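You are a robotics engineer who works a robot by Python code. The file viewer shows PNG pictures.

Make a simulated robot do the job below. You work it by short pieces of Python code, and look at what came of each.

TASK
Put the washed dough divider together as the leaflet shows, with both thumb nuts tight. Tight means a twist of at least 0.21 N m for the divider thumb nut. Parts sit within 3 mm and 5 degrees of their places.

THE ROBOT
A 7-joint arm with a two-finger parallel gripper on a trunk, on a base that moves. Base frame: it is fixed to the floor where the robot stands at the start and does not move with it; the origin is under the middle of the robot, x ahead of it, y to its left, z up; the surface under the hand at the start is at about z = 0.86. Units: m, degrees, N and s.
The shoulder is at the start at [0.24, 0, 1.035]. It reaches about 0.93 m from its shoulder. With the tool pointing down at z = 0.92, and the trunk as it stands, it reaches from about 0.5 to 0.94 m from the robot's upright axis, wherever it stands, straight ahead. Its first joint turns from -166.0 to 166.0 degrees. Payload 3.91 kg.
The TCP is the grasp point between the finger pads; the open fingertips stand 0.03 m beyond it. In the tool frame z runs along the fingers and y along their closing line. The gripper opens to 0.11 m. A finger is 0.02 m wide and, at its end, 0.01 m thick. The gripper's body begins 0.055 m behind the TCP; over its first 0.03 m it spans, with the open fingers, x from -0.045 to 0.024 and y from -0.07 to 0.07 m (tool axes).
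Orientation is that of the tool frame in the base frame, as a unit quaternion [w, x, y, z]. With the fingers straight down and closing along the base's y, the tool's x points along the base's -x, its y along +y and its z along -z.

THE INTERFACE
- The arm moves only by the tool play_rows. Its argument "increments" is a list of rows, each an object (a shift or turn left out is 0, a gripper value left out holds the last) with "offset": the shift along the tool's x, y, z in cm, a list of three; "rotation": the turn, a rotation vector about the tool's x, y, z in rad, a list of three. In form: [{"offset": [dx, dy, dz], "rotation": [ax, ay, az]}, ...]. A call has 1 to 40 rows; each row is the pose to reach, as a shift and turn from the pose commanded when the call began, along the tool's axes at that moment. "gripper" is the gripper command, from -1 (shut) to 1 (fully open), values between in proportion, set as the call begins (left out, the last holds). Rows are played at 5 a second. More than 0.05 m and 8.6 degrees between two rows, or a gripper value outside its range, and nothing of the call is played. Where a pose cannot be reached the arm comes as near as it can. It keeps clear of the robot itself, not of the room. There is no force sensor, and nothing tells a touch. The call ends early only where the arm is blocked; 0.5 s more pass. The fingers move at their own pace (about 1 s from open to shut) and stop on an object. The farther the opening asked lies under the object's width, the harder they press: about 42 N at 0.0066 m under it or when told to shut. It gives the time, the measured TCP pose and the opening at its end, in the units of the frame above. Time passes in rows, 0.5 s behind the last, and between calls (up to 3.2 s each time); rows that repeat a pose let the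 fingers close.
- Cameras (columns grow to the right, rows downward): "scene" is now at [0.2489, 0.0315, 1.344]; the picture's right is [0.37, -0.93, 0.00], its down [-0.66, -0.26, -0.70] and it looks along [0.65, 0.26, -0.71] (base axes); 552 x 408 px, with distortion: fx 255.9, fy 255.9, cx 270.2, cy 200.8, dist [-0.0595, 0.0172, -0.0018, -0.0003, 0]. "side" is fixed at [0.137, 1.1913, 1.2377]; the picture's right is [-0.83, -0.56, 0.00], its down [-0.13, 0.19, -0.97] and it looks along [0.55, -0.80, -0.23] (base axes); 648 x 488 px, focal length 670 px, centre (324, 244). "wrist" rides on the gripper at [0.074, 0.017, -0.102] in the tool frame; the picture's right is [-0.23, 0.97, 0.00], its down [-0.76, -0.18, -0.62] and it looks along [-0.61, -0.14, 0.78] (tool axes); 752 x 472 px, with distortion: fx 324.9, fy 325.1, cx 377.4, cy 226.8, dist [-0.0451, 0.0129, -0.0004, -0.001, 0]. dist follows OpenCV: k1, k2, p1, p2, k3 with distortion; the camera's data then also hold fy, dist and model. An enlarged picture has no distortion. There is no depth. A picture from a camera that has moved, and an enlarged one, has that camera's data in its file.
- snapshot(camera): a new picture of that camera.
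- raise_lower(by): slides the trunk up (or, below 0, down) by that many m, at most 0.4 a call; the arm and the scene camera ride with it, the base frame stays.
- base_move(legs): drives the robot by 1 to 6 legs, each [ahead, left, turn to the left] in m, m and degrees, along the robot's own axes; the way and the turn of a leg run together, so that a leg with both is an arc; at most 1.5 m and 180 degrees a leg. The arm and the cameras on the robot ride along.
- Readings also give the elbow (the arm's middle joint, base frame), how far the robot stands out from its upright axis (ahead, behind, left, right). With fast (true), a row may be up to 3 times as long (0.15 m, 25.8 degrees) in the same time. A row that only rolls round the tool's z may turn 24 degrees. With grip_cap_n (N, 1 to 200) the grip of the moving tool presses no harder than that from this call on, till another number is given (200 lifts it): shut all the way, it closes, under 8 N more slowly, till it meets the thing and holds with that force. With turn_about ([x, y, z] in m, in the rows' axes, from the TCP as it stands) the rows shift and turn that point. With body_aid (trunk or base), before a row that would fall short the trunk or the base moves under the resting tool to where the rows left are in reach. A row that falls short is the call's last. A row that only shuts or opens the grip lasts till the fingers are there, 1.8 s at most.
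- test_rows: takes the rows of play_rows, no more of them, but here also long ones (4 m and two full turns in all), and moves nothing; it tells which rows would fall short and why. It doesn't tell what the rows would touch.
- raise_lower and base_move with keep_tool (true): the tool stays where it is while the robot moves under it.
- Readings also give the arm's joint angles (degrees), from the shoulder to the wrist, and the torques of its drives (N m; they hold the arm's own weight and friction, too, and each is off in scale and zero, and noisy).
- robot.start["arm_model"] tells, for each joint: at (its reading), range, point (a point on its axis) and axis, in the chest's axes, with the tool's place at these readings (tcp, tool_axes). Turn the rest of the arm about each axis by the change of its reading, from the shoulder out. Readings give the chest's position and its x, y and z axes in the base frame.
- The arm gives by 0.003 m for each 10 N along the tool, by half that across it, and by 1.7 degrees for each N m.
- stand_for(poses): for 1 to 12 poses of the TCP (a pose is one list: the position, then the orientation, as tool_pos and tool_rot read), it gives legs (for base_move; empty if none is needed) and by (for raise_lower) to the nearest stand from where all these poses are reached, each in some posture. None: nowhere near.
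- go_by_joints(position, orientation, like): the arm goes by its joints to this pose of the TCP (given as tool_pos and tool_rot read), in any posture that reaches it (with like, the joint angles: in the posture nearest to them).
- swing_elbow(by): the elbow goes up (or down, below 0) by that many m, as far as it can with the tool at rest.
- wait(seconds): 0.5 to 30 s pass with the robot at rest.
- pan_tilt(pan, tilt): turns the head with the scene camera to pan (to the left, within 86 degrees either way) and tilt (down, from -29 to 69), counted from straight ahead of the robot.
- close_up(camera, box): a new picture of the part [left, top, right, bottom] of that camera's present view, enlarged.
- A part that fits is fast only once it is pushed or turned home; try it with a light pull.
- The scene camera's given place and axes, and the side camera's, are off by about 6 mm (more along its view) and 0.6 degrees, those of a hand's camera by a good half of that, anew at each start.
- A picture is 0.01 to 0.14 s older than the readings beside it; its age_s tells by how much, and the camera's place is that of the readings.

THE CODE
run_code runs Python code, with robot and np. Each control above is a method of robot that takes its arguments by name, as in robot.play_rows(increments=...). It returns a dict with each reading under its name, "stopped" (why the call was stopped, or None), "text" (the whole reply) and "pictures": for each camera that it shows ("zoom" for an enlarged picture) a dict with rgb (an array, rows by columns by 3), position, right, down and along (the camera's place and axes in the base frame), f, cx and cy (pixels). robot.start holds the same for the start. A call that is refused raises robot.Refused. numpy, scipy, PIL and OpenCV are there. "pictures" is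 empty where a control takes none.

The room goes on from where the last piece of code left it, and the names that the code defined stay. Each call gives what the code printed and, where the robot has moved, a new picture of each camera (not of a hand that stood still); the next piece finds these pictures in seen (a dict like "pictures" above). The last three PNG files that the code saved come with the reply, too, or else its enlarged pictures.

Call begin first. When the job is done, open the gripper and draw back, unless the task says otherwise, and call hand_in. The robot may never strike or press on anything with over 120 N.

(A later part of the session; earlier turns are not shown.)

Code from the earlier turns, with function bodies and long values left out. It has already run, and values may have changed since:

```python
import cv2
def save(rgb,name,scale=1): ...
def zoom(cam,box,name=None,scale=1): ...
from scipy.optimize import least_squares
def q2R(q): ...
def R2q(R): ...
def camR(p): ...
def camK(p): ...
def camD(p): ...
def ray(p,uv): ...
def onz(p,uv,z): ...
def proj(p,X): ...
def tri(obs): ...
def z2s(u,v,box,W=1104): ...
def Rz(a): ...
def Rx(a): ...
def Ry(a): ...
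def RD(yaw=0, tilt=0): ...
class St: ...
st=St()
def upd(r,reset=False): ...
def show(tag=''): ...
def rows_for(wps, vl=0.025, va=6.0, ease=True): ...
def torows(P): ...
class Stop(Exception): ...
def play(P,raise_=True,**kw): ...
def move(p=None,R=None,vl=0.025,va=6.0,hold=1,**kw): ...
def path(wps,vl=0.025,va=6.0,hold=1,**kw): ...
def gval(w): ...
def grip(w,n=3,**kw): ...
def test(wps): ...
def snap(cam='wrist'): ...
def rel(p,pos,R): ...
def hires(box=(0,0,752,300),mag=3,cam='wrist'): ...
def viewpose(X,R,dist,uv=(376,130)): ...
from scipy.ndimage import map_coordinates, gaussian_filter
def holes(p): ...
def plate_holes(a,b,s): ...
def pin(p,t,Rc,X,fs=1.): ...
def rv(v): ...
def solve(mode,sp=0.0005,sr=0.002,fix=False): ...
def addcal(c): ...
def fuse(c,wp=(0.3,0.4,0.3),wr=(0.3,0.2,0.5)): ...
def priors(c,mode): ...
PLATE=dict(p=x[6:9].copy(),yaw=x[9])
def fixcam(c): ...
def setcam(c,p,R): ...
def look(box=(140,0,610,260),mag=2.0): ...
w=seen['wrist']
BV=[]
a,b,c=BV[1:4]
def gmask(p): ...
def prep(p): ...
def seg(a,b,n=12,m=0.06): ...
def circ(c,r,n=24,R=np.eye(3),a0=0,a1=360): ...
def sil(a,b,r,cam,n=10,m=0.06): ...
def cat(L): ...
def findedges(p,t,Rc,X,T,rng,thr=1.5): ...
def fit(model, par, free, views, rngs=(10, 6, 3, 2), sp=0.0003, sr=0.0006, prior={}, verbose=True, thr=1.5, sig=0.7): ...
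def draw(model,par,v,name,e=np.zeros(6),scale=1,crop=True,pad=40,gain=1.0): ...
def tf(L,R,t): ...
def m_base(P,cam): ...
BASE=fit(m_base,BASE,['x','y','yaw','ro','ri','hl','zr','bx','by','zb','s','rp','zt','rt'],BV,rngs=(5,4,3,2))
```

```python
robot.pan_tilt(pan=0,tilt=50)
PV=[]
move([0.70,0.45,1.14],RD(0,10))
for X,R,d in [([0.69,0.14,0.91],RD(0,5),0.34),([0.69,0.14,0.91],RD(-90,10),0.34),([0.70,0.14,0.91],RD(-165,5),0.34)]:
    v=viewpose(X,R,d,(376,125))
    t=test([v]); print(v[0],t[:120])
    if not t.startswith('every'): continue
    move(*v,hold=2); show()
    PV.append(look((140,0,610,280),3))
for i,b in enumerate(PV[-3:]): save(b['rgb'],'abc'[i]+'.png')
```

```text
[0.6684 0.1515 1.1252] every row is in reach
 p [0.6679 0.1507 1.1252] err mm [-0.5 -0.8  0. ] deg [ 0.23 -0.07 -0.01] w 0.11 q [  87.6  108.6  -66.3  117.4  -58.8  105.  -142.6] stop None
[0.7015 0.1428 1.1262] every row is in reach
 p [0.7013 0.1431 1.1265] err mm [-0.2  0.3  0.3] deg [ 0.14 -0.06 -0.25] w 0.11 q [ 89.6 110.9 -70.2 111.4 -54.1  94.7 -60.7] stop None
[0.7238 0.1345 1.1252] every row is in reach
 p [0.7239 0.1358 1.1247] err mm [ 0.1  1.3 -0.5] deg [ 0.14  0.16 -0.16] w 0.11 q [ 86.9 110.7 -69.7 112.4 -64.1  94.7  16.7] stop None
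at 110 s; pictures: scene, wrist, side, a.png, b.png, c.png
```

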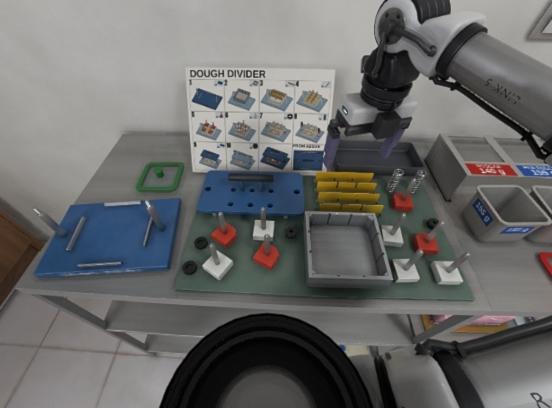

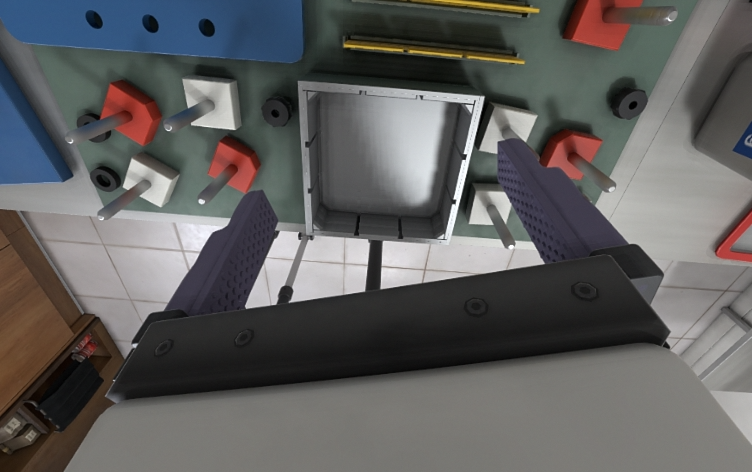

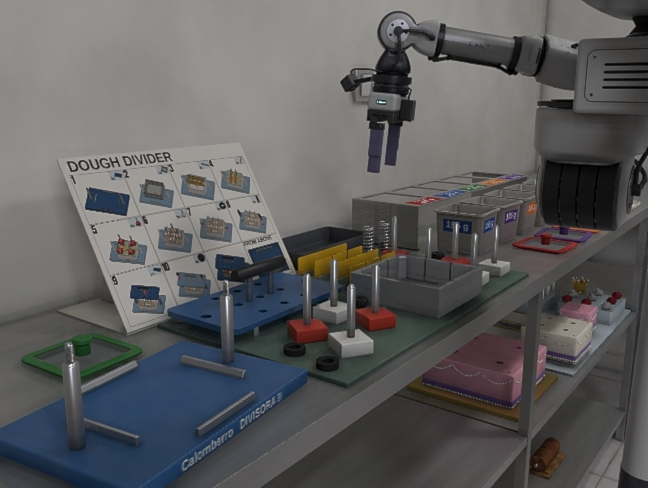

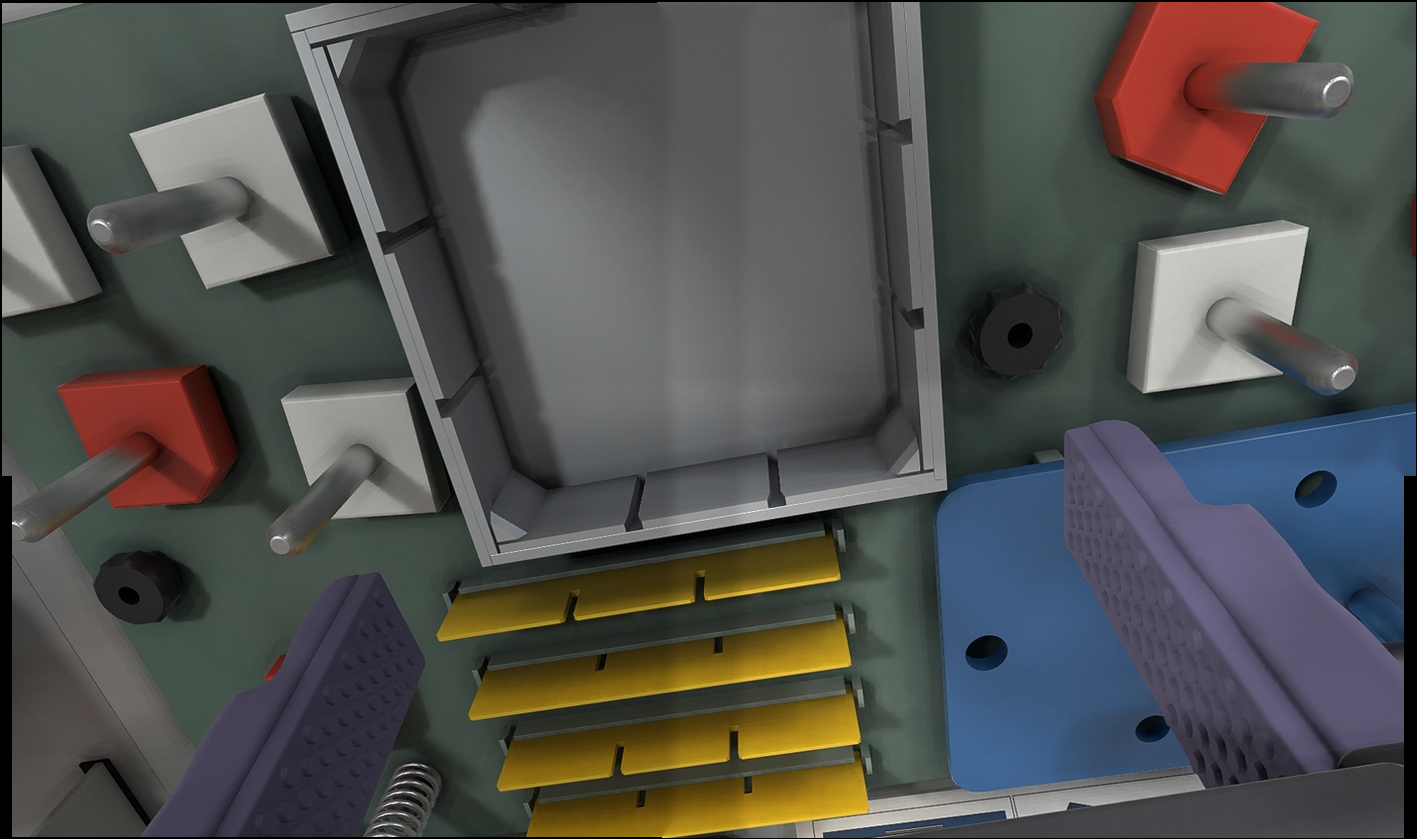

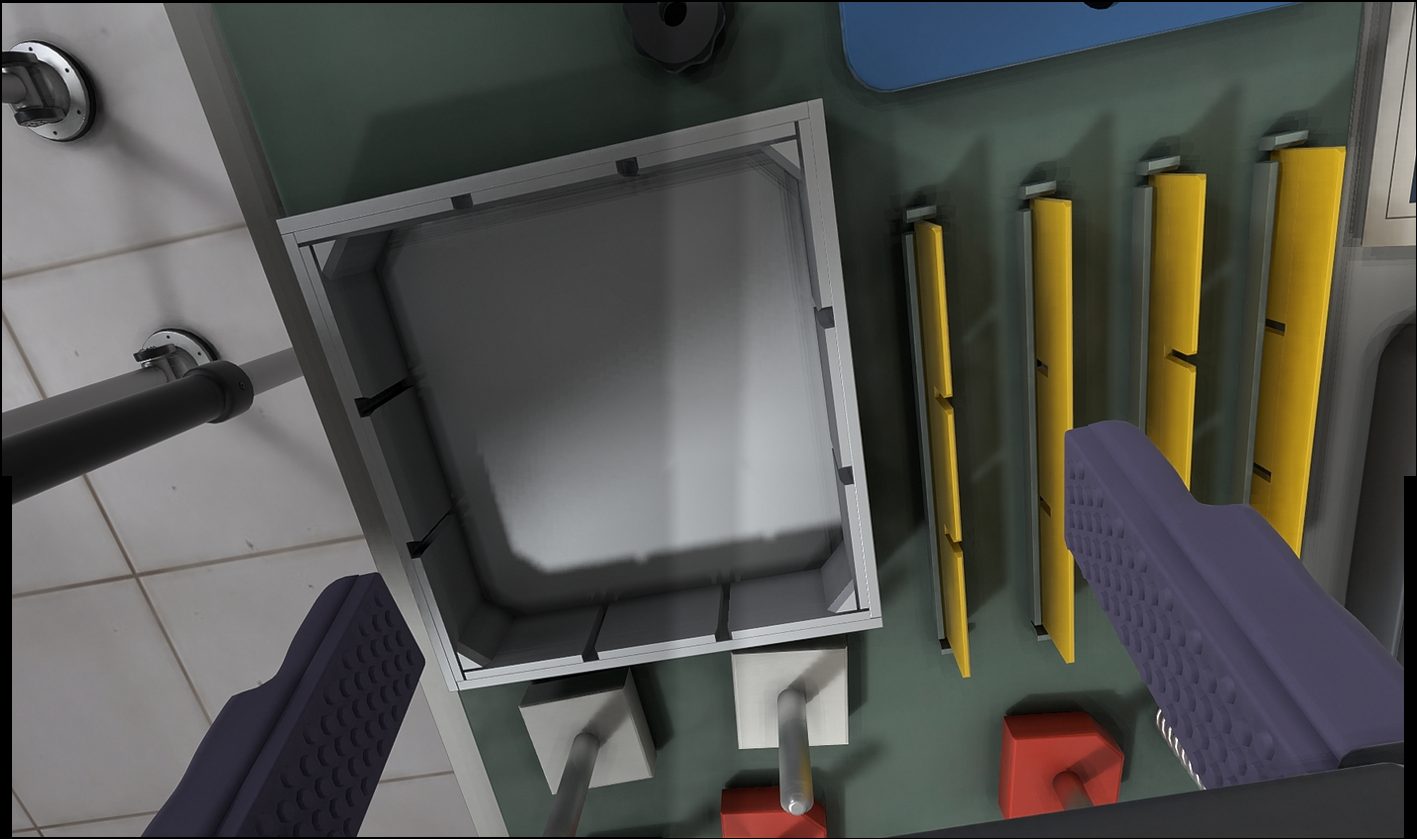

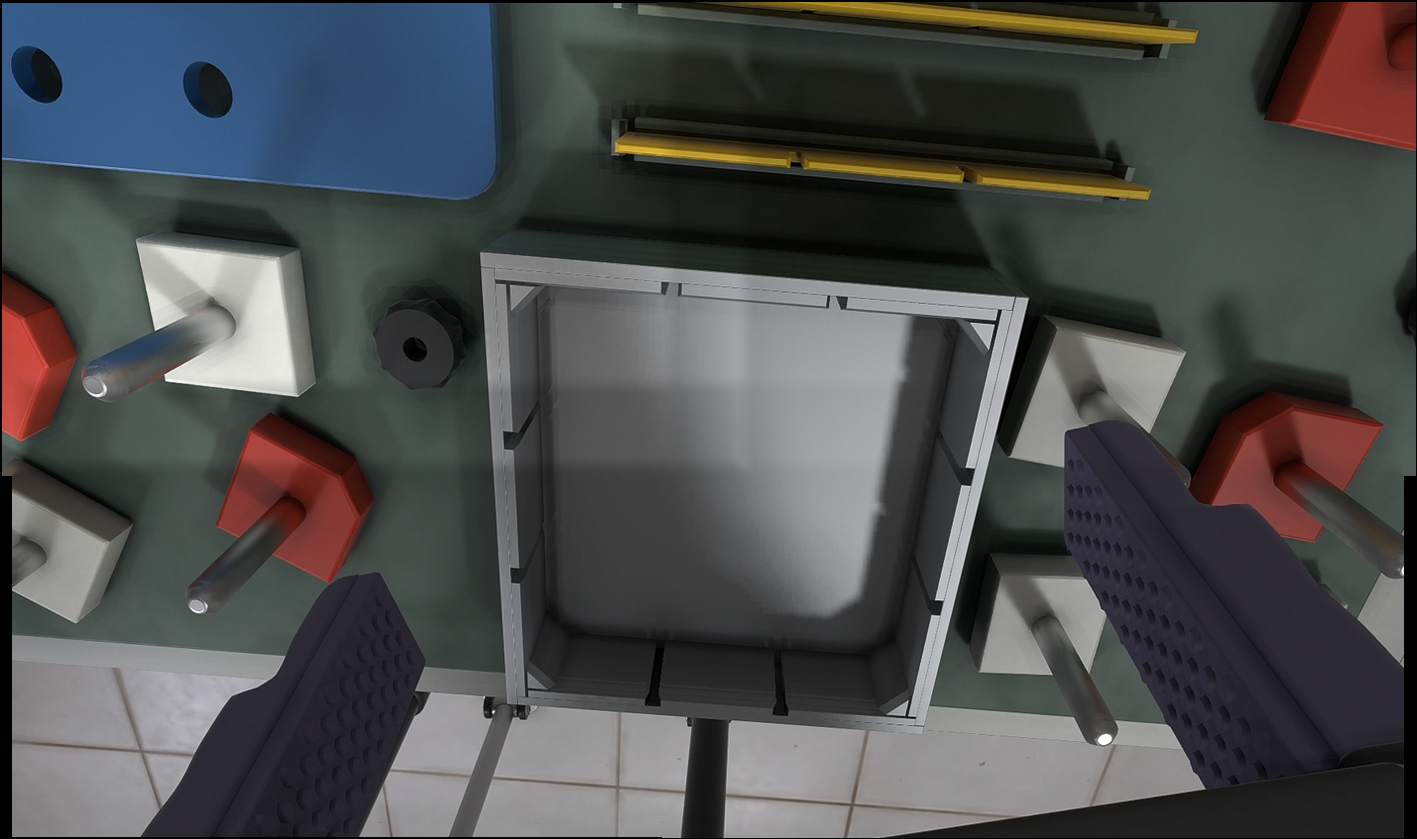

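```python
a,b,c=PV
Cn={}
for n,o in dict(FR=[(a,(483,566)),(b,(882,627)),(c,(1028,298))],FL=[(a,(946,490)),(b,(822,99)),(c,(481,253))],NR=[(a,(286,16)),(b,(450,691)),(c,(922,733))],NL=[(b,(277,220)),(c,(508,704))],
  b1R=[(a,(439,641)),(b,(966,676)),(c,(1150,193))],b1L=[(a,(840,579)),(b,(938,224)),(c,(616,148))],b2R=[(a,(471,720)),(b,(1070,662)),(c,(1197,37))],b2L=[(a,(851,665)),(b,(1068,200))],b3L=[(a,(861,742)),(b,(1202,174))],b4L=[(a,(870,811)),(b,(1342,148))],
  w2top=[(a,(1343,378)),(c,(95,384))],r2top=[(a,(1337,92)),(c,(198,605))],w2c=[(a,(1143,393)),(c,(278,254))],w3top=[(a,(281,545)),(b,(796,808))],nut=[(a,(1020,335)),(c,(414,349)),(b,(674,13))]).items():
    Cn[n],e=tri(o);print(n,Cn[n],e)
ctr=np.mean([Cn[k] for k in('FR','FL','NR','NL')],0);d=Cn['FR']-Cn['NR']+Cn['FL']-Cn['NL']
def m_pan(P,cam):
    R=Rz(P['yaw'])@Rx(P.get('rx',0))@Ry(P.get('ry',0));t=np.array([P['x'],P['y'],P['z']]);c=(cam-t)@R;L=[];ho,hi=P['ho'],P['hi'];a=P['a'];sw=P['sw']
    for k in range(4):
        Q=Rz(90*k);cc=c@Q
        M=[seg([ho,-ho,0],[ho,ho,0],24)]
        for y0,y1 in((-0.066,-a-0.005),(-a+0.005,a-0.005),(a+0.005,0.066)): M.append(seg([hi,y0,0],[hi,y1,0],6))
        for s in(-1,1):
            for u in(-1,1): M.append(seg([hi,s*a+u*sw,0],[hi+0.004,s*a+u*sw,0],2,0.35))
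        M.append(seg([ho,-ho,-P['h']],[ho,ho,-P['h']],12)+(cc[0]>ho+0.02 and P.get('bot',1)>0,))
        L+=tf(M,Q,0)
    return tf(L,R,t)
PAN=dict(x=ctr[0],y=ctr[1],z=ctr[2],yaw=np.degrees(np.arctan2(d[1],d[0])),ho=np.linalg.norm(d)/4,hi=np.linalg.norm(d)/4-0.008,a=0.0265,sw=0.003,h=0.053)
print(PAN)
PAN=fit(m_pan,PAN,['x','y','z','yaw','ho','hi','a','sw','h'],PV,rngs=(5,4,3,2))
for i in range(2): draw(m_pan,PAN,PV[i+1],'abc'[i]+'.png',fit.last[1][i+1],1.6,gain=1.2)
```

```text
FR [0.7341 0.0424 0.9203] [array([-1.5,  0.6]), array([-0.7,  0.1]), array([-1.7, -1.1])]
FL [0.7407 0.2141 0.9207] [array([-0.7,  0.2]), array([-1.6,  1.9]), array([-2.2, -1.7])]
NR [0.5624 0.0486 0.9196] [array([-1.9,  0.3]), array([-0.6,  0.8]), array([-1.7, -1.2])]
NL [0.5692 0.2203 0.921 ] [array([-0.9,  2.7]), array([-1.6, -1.4])]
b1R [0.764  0.0111 0.9144] [array([-1.1, -0.5]), array([1.1, 1.4]), array([-3.3, -0.4])]
b1L [0.7705 0.1726 0.9147] [array([-0.2, -0.5]), array([-1.3,  4.3]), array([-4. , -2.8])]
b2R [0.8031 0.0099 0.9156] [array([-1.4, -0.2]), array([0.6, 1.4]), array([-3.9, -0.9])]
b2L [0.8107 0.1713 0.9138] [array([ 0.5, -0.2]), array([0.2, 0.7])]
b3L [0.8497 0.1698 0.9147] [array([ 0.2, -0.1]), array([0.1, 0.3])]
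b4L [0.8892 0.168  0.9147] [array([-0.5,  0.3]), array([-0.3, -0.8])]
w2top [0.7094 0.3167 0.9691] [array([-2.3, -0.2]), array([-2.2, -0. ])]
r2top [0.638  0.306  0.9698] [array([-2.8,  0.1]), array([-2. ,  0.1])]
w2c [0.7319 0.2913 0.8904] [array([-1.1, -0.1]), array([-1.1, -0.1])]
w3top [0.6925 0.0031 0.9703] [array([-0.7,  0.5]), array([-0.3, -0.7])]
nut [0.7021 0.2487 0.89  ] [array([-1.8,  1.2]), array([-0.5, -0.9]), array([-2.2, -1.3])]
{'x': np.float64(0.651603451294131), 'y': np.float64(0.13134390337979832), 'z': np.float64(0.9203909573723247), 'yaw': np.float64(-2.078059400880093), 'ho': np.float64(0.0858486311843276), 'hi': np.float64(0.07784863118432761), 'a': 0.0265, 'sw': 0.003, 'h': 0.053}
x=0.6514(0.0002) y=0.1316(0.0002) z=0.9202(0.0008) yaw=-2.1514(0.0234) ho=0.0862(0.0002) hi=0.0786(0.0002) a=0.0263(0.0001) sw=0.0032(0.0000) h=0.0486(0.0006) | n [133, 193, 202] med 0.08 px
 cam dev mm [0.24 0.34 0.05] deg [0.03 0.03 0.01]
at 110 s; pictures: a.png, b.png
```

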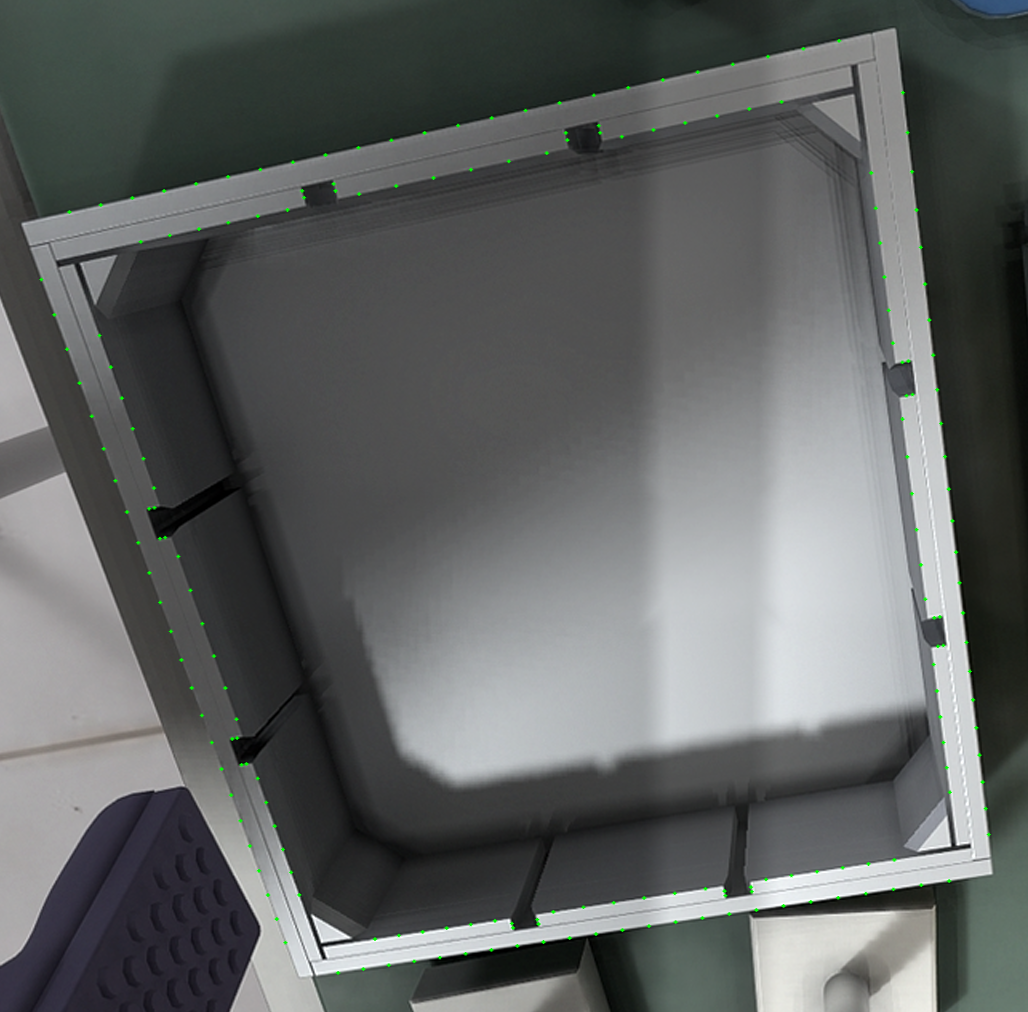

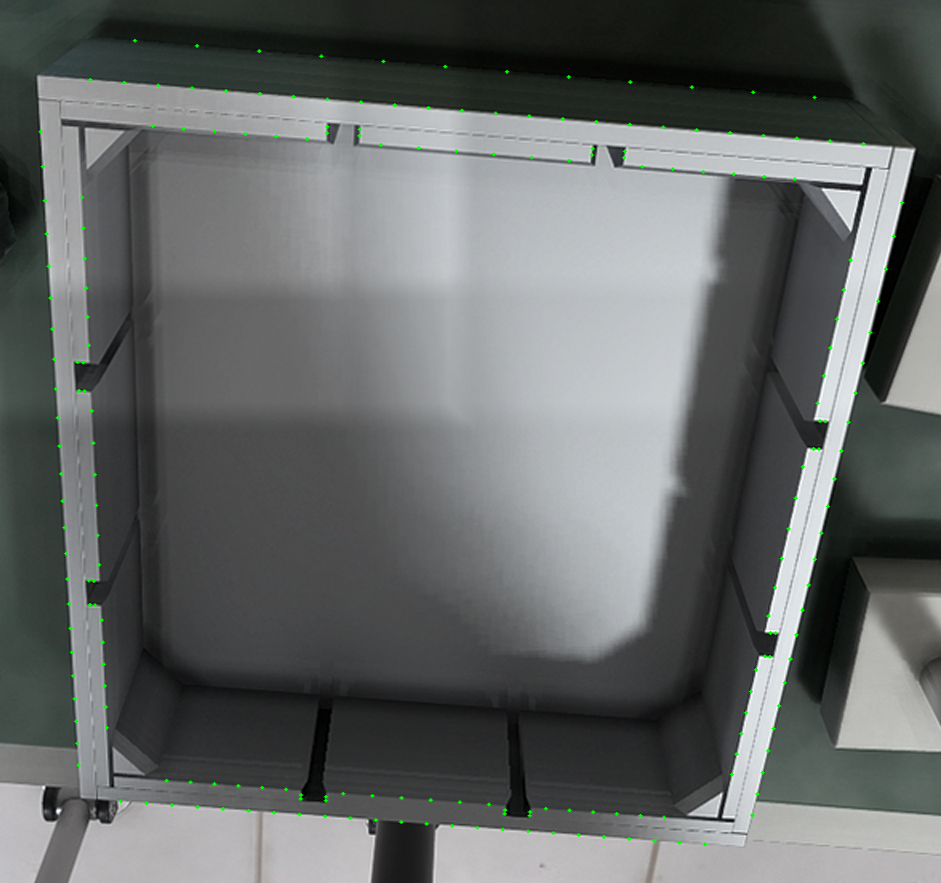

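```python
def F(P,v): return np.array([P['x'],P['y'],0])+Rz(P['yaw'])@np.array(v,float)
gp=F(PAN,[-0.0824,0,0]); gR=RD(PAN['yaw']-90)
tp_=F(BASE,[-0.0824,0,0]); tR_=RD(BASE['yaw']-90)
U=np.array([0,0,1.])
print(gp,tp_)
print(test([(gp+U*1.05,gR),(gp+U*0.914,gR),(gp+U*1.09,gR),(tp_+U*1.09,tR_),(tp_+U*0.928,tR_)]))
```

```text
[0.569  0.1347 0.    ] [0.6148 0.692  0.    ]
every row is in reach
at 110 s; pictures: scene, wrist, side
```

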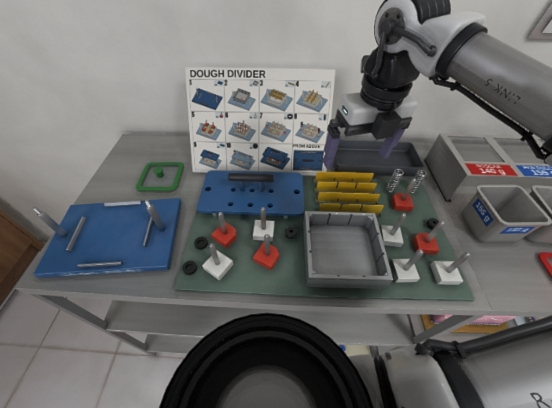

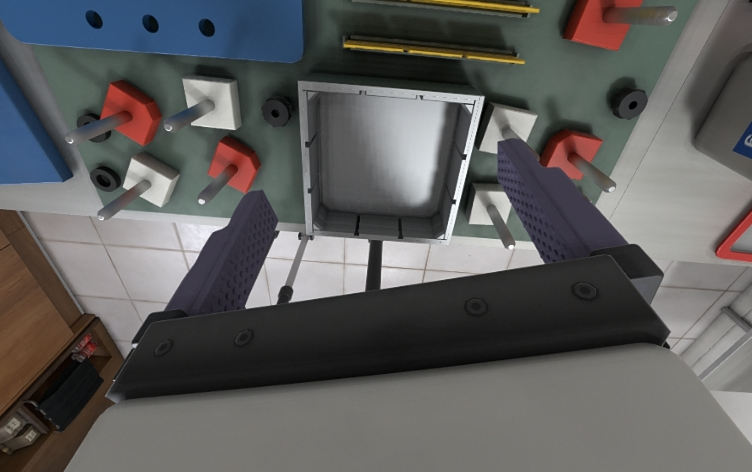

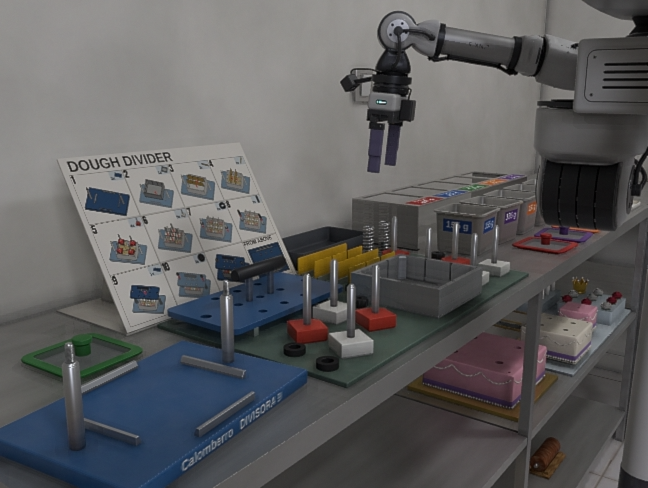

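```python
path([(gp+U*1.06,gR),(gp+U*0.965,gR)],gripper=gval(0.03),hold=2); show(); print(st.r['elbow'])
v=look((140,0,752,280),2)
P2=fit(m_pan,PAN,['x','y','z','yaw'],[v],rngs=(8,5,3,2),sp=0)
draw(m_pan,P2,v,'a.png',crop=False)
```

```text
p [0.5694 0.1357 0.9632] err mm [ 0.4  1.  -1.8] deg [ 0.24 -0.25 -0.12] w 0.0299 q [108.8  94.8 -80.8 144.2 -79.7  91.1 -51.7] stop None
[0.2517, -0.0496, 1.1539]
x=0.6506(0.0000) y=0.1314(0.0001) z=0.9192(0.0000) yaw=-2.1831(0.0226) | n [123] med 0.10 px
at 115 s; pictures: scene, wrist, side, a.png
```

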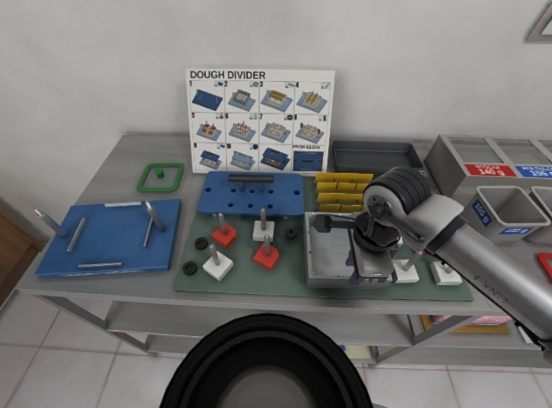

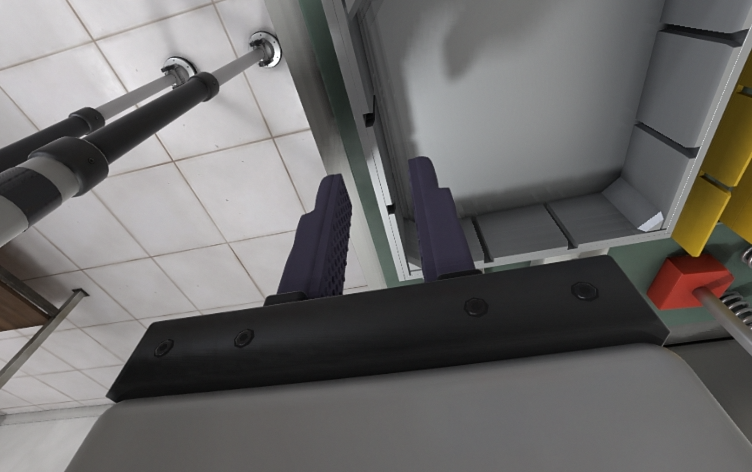

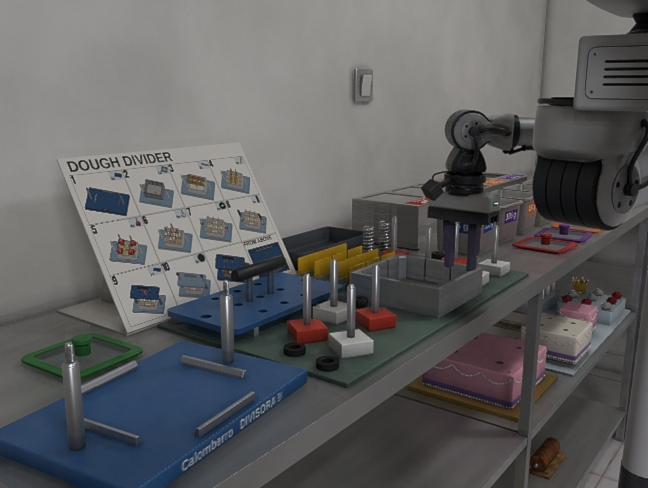

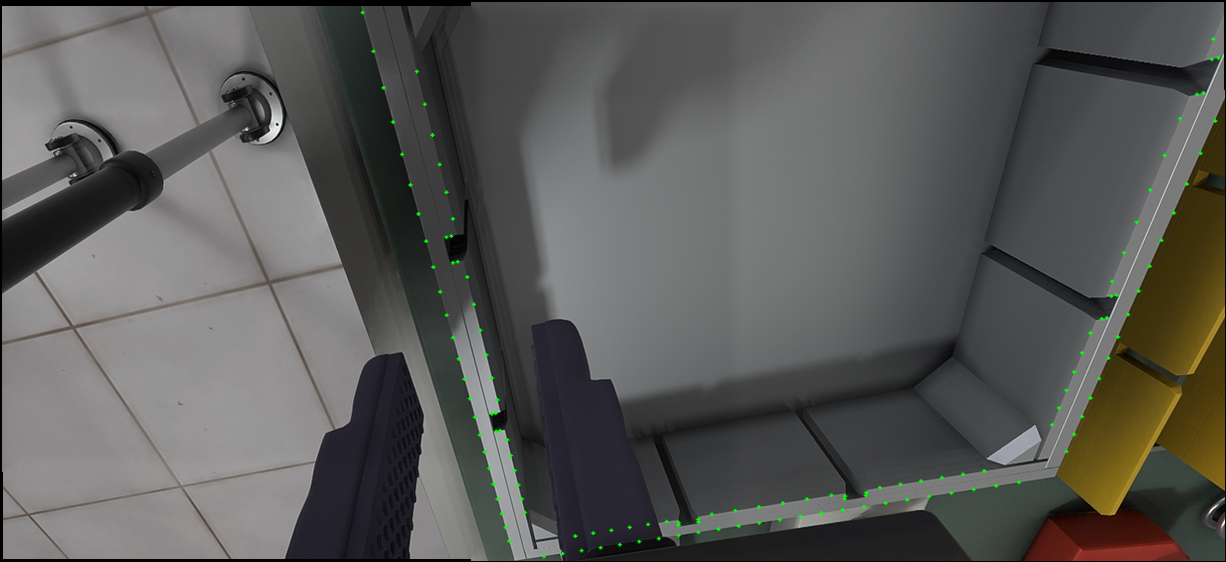

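```python
gp2=F(P2,[-0.0824,0,0])-(v['fp']-v['pc'])*[1,1,0]
move(gp2+U*0.914,gR,vl=0.012,hold=2); show()
grip(0,n=5); show(); print(st.tq)
move(st.pc+U*0.025,vl=0.006,hold=3); show(); print(st.tq)
v=look((140,0,752,280),2)
P3=fit(m_pan,dict(P2,z=P2['z']+0.022,rx=0,ry=1,bot=0),['x','y','z','yaw','rx','ry'],[v],rngs=(20,12,8,5,3,2),sp=0)
draw(m_pan,P3,v,'a.png',crop=False)
```

```text
p [0.5677 0.1355 0.914 ] err mm [-0.1  1.5  0. ] deg [ 0.24 -0.25 -0.12] w 0.0299 q [109.   92.  -90.4 145.1 -89.1  87.9 -51.6] stop None
 p [0.5679 0.1355 0.9141] err mm [0.1 1.5 0.1] deg [ 0.32 -0.17 -0.12] w 0.009 q [108.9  92.  -90.3 145.  -89.   87.9 -51.6] stop None
[-0.87 10.25  7.04  0.74 -0.03  0.22 -0.08]
 p [0.5678 0.1349 0.9386] err mm [ 0.   0.9 -0.4] deg [ 0.01  0.32 -0.12] w 0.009 q [109.   93.9 -85.7 144.8 -84.1  89.5 -51.5] stop None
[-1.34 10.72 11.07 -0.42 -0.69 -0.59 -0.07]
x=0.6497(0.0007) y=0.1326(0.0011) z=0.9539(0.0099) yaw=-2.2506(0.4696) rx=-0.1195(2.1748) ry=-6.2887(5.7974) | n [24] med 0.09 px
at 121 s; pictures: scene, wrist, side, a.png
```

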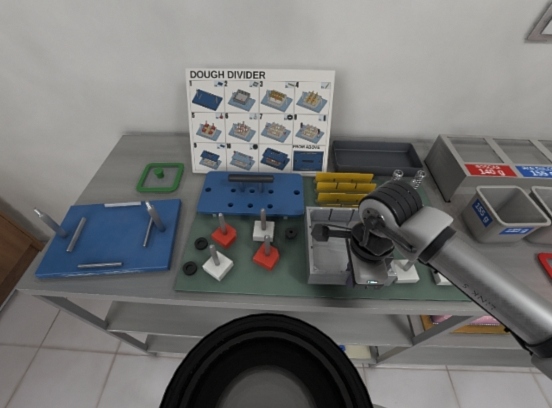

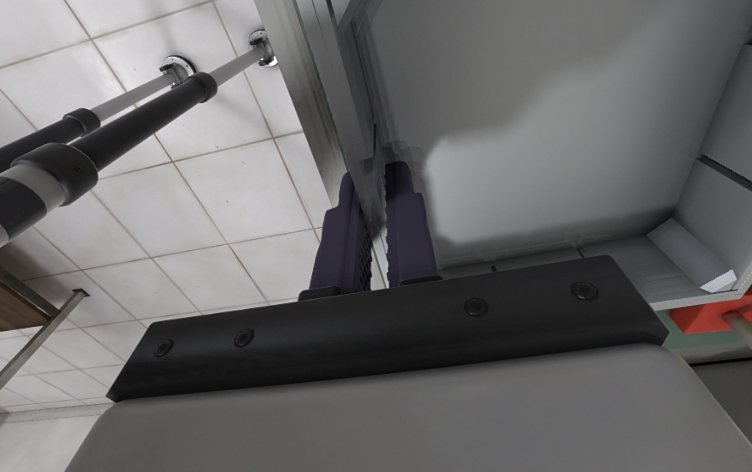

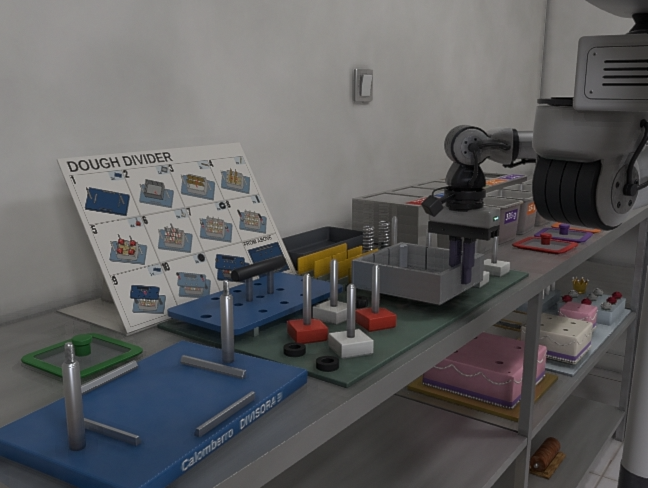

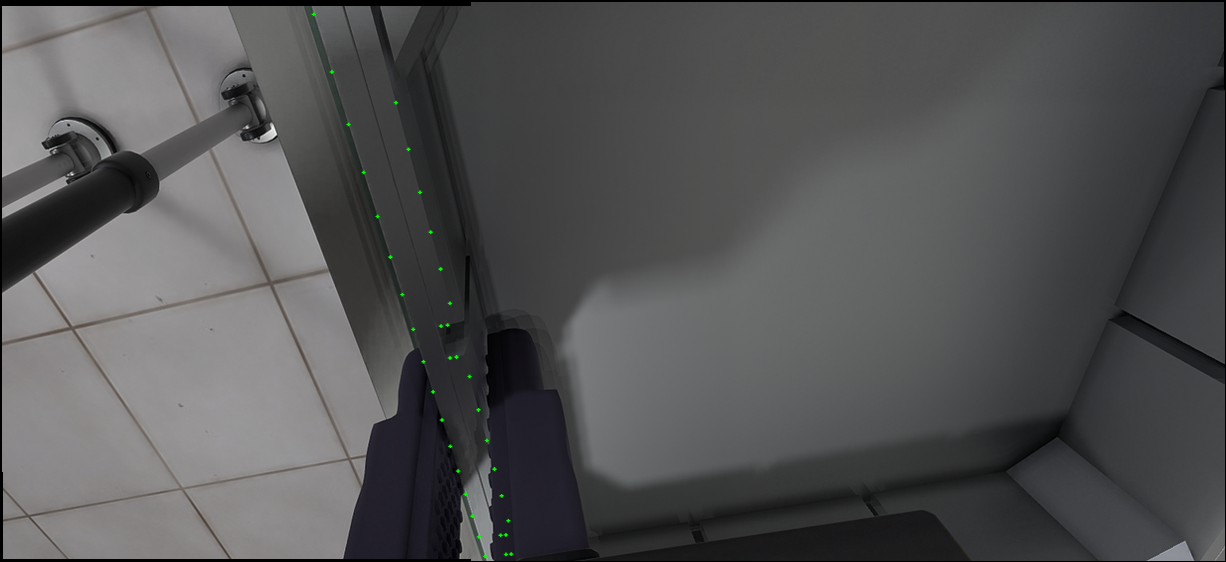

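```python
def m_plate(P,cam):
    R=Rz(P['yaw'])@Rx(P.get('rx',0))@Ry(P.get('ry',0));t=np.array([P['x'],P['y'],P['z']]);L=[]
    for k,h in enumerate(plate_holes(.053,.053,.125)): L.append(circ(h,P['r1'] if k<9 else P['r2'],12))
    return tf(L,R,t)
PLT=dict(x=PLATE['p'][0],y=PLATE['p'][1],z=PLATE['p'][2],yaw=PLATE['yaw'],r1=0.0074,r2=0.0088)
sv=hires((0,240,400,488),3,'side')
def locate(model,par,v,rngs=(12,8,5,3,2),sp=0.01,sr=0.02,**kw):
    fit(model,par,[],[v],rngs=rngs,sp=sp,sr=sr,**kw); e=fit.last[1][0]
    return np.array(v['position'])+e[:3],rv(e[3:])@camR(v)
def withcam(v,t,R):
    v=dict(v); v['position']=t; v['right'],v['down'],v['along']=R.T; return v
def m_both(P,cam): return m_base(P,cam)+m_plate(PLT,cam)
draw(m_both,BASE,sv,'a.png',crop=False,gain=1.4); print(sv['f'],sv['cx'],sv['cy'])
```

```text
2007.0 970.0 12.0
at 121 s; pictures: a.png
```

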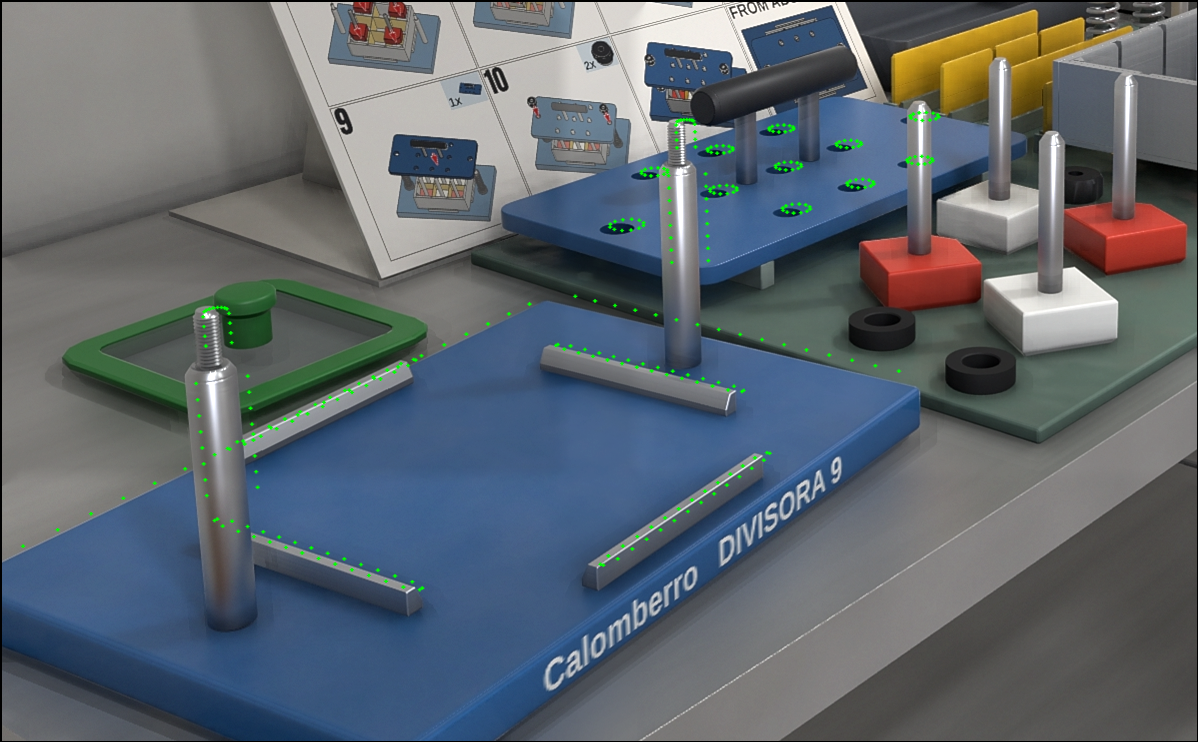

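```python
Hh=plate_holes(.053,.053,.125)@Rz(PLT['yaw']).T+PLATE['p']
pts=[(F(BASE,[0,.125,.9936]),(206,310)),(F(BASE,[0,-.125,.9936]),(676,122)),(Hh[10],(620,227)),(Hh[2],(791,211)),(Hh[1],(855,186)),(Hh[4],(784,168)),(Hh[3],(845,146)),(Hh[7],(715,151)),(Hh[6],(775,130)),(Hh[8],(649,174)),
 (F(BASE,[-.0951,.05,.8917]),(610,571)),(F(BASE,[-.05,.0909,.8917]),(419,589)),(F(BASE,[-.05,-.0909,.8917]),(729,396)),(F(BASE,[.05,-.0909,.8917]),(545,348))]
X=np.array([p[0] for p in pts]);uv=np.array([p[1] for p in pts],float)
s=least_squares(lambda e:np.r_[(pin(sv,sv['position']+e[:3],rv(e[3:])@camR(sv),X)-uv).ravel(),e[:3]/0.01],np.zeros(6),loss='soft_l1',x_scale='jac');print(s.x,np.round(s.fun,1))
sv2=withcam(sv,sv['position']+s.x[:3],rv(s.x[3:])@camR(sv))
BASE['zb']=0.8835
SIDE=locate(m_both,BASE,sv2,rngs=(4,3,2,2)); print(SIDE[0]-sv['position'])
sv2=withcam(sv,*SIDE)
def side(box,mag): return withcam(hires(box,mag,'side'),*SIDE)
def zat(v,uv,xy):
    d=ray(v,uv);o=np.array(v['position']);t=((np.array(xy[:2])-o[:2])@d[:2])/(d[:2]@d[:2]);return (o+t*d)
print('post foot front',zat(sv2,(232,630),F(BASE,[0,.125,0])+[-0.0066,0.0045,0]),zat(sv2,(684,368),F(BASE,[0,-.125,0])+[-0.0054,0.0059,0]))
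print('shoulder',zat(sv2,(211,364),F(BASE,[0,.125,0])),zat(sv2,(678,166),F(BASE,[0,-.125,0])))
print('corner',zat(sv2,(919,390),F(BASE,[-.1028,-.1528,0])),zat(sv2,(919,427),F(BASE,[-.1028,-.1528,0])))
draw(m_both,BASE,sv2,'a.png',crop=False,gain=1.4)
s3=side((340,220,500,320),4)
P3=fit(m_pan,dict(P2,z=P2['z']+0.023,rx=0,ry=1,bot=1),['x','z','rx','ry'],[s3],rngs=(8,5,3,2),sp=0,prior=dict(x=0.001))
draw(m_pan,P3,s3,'b.png',crop=False,scale=2,gain=1.3)
```

```text
[ 0.0035 -0.0025 -0.0025 -0.0037  0.001  -0.0026] [ 0.4  0.5  3.6 -0.2  0.5 -0.3 -0.  -0.3  0.3 -0.3 -1.1  0.1 -1.4  0.1 -0.6  0.3  0.8  0.5 -0.7 -0.4 -9.8 -1.2 -2.3  0.6  4.9 -0.5  2.1  0.9  0.3 -0.3 -0.3]
 | n [318] med 0.48 px
 cam dev mm [1.25 3.7  2.27] deg [0.18 0.09 0.2 ]
[ 0.0022  0.0012 -0.0048]
post foot front [0.6794 0.8285 0.8828] [0.7023 0.5805 0.8837]
shoulder [0.6857 0.8235 0.974 ] [0.7077 0.5746 0.9737]
corner [0.6068 0.5372 0.8814] [0.6068 0.5372 0.8642]
x=0.6497(0.0001) z=0.9419(0.0000) rx=-0.5442(0.0289) ry=0.3436(0.0336) | n [182] med 0.37 px
at 121 s; pictures: a.png, b.png
```

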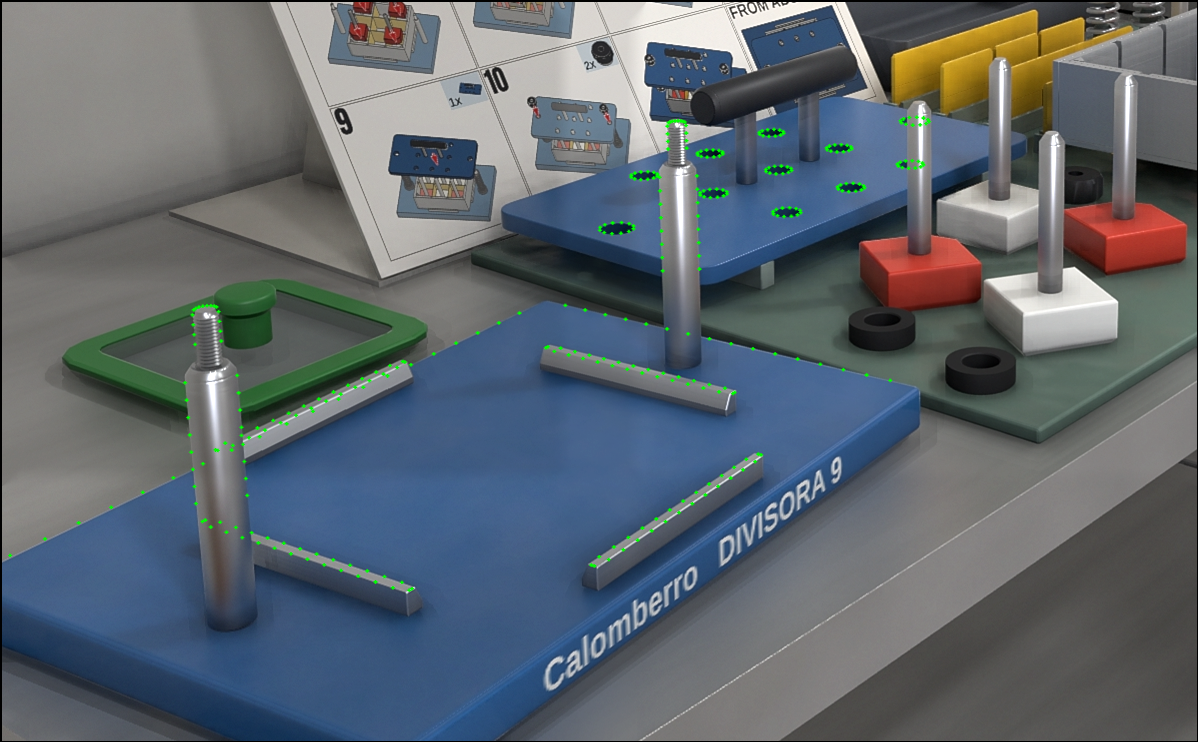

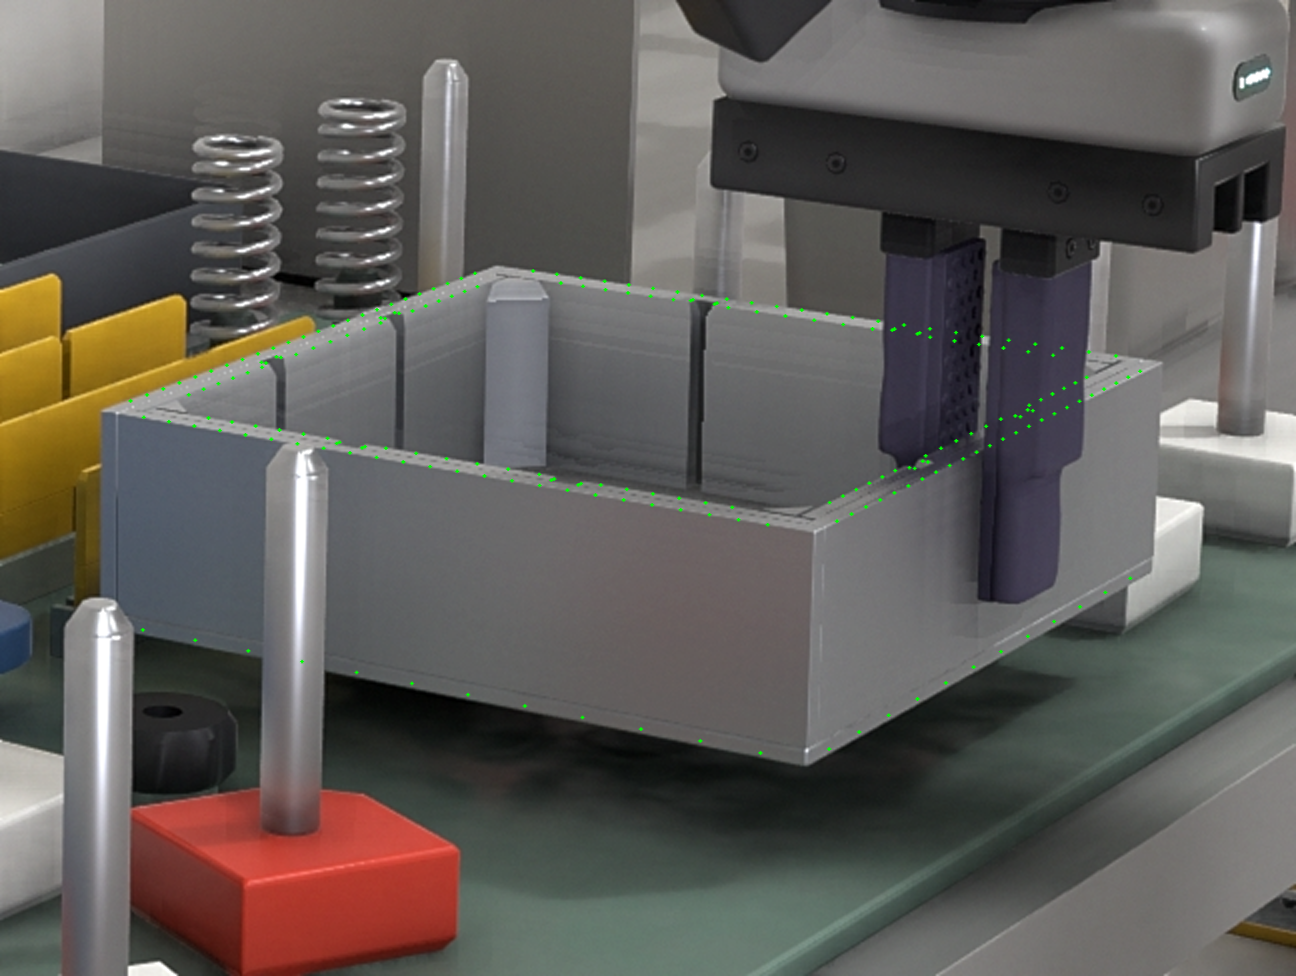

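```python
PAN['h']=0.0515
path([(st.pc*[1,1,0]+U*1.085,gR),(tp_+U*1.085,tR_)],vl=0.02,hold=2); show()
move(tp_+U*1.0,vl=0.012,hold=2); show()
s3=side((20,230,340,470),2)
Pp=dict(PAN,x=BASE['x'],y=BASE['y'],yaw=BASE['yaw'],z=1.004,rx=0,ry=0.3)
P3=fit(m_pan,Pp,['x','y','z','yaw','rx','ry'],[s3],rngs=(8,5,3,2),sp=0)
draw(m_pan,P3,s3,'b.png',crop=False,scale=2,gain=1.3)
```

```text
p [0.6159 0.6917 1.0857] err mm [ 1.1 -0.3  0.7] deg [ 0.17 -0.15 -0.27] w 0.009 q [  0.4 112.  -81.3 101.9 -66.8  93.3   9.3] stop None
 p [0.6156 0.6924 0.9997] err mm [ 0.8  0.4 -0.3] deg [-0.08 -0.08 -0.11] w 0.009 q [  0.2 106.5 -88.9 106.7 -73.9  86.3  11.5] stop None
x=0.7002(0.0007) y=0.6922(0.0006) z=1.0011(0.0003) yaw=4.4228(0.1296) rx=-0.5937(0.0553) ry=0.5448(0.0582) | n [160] med 0.32 px
at 134 s; pictures: scene, wrist, side, b.png
```

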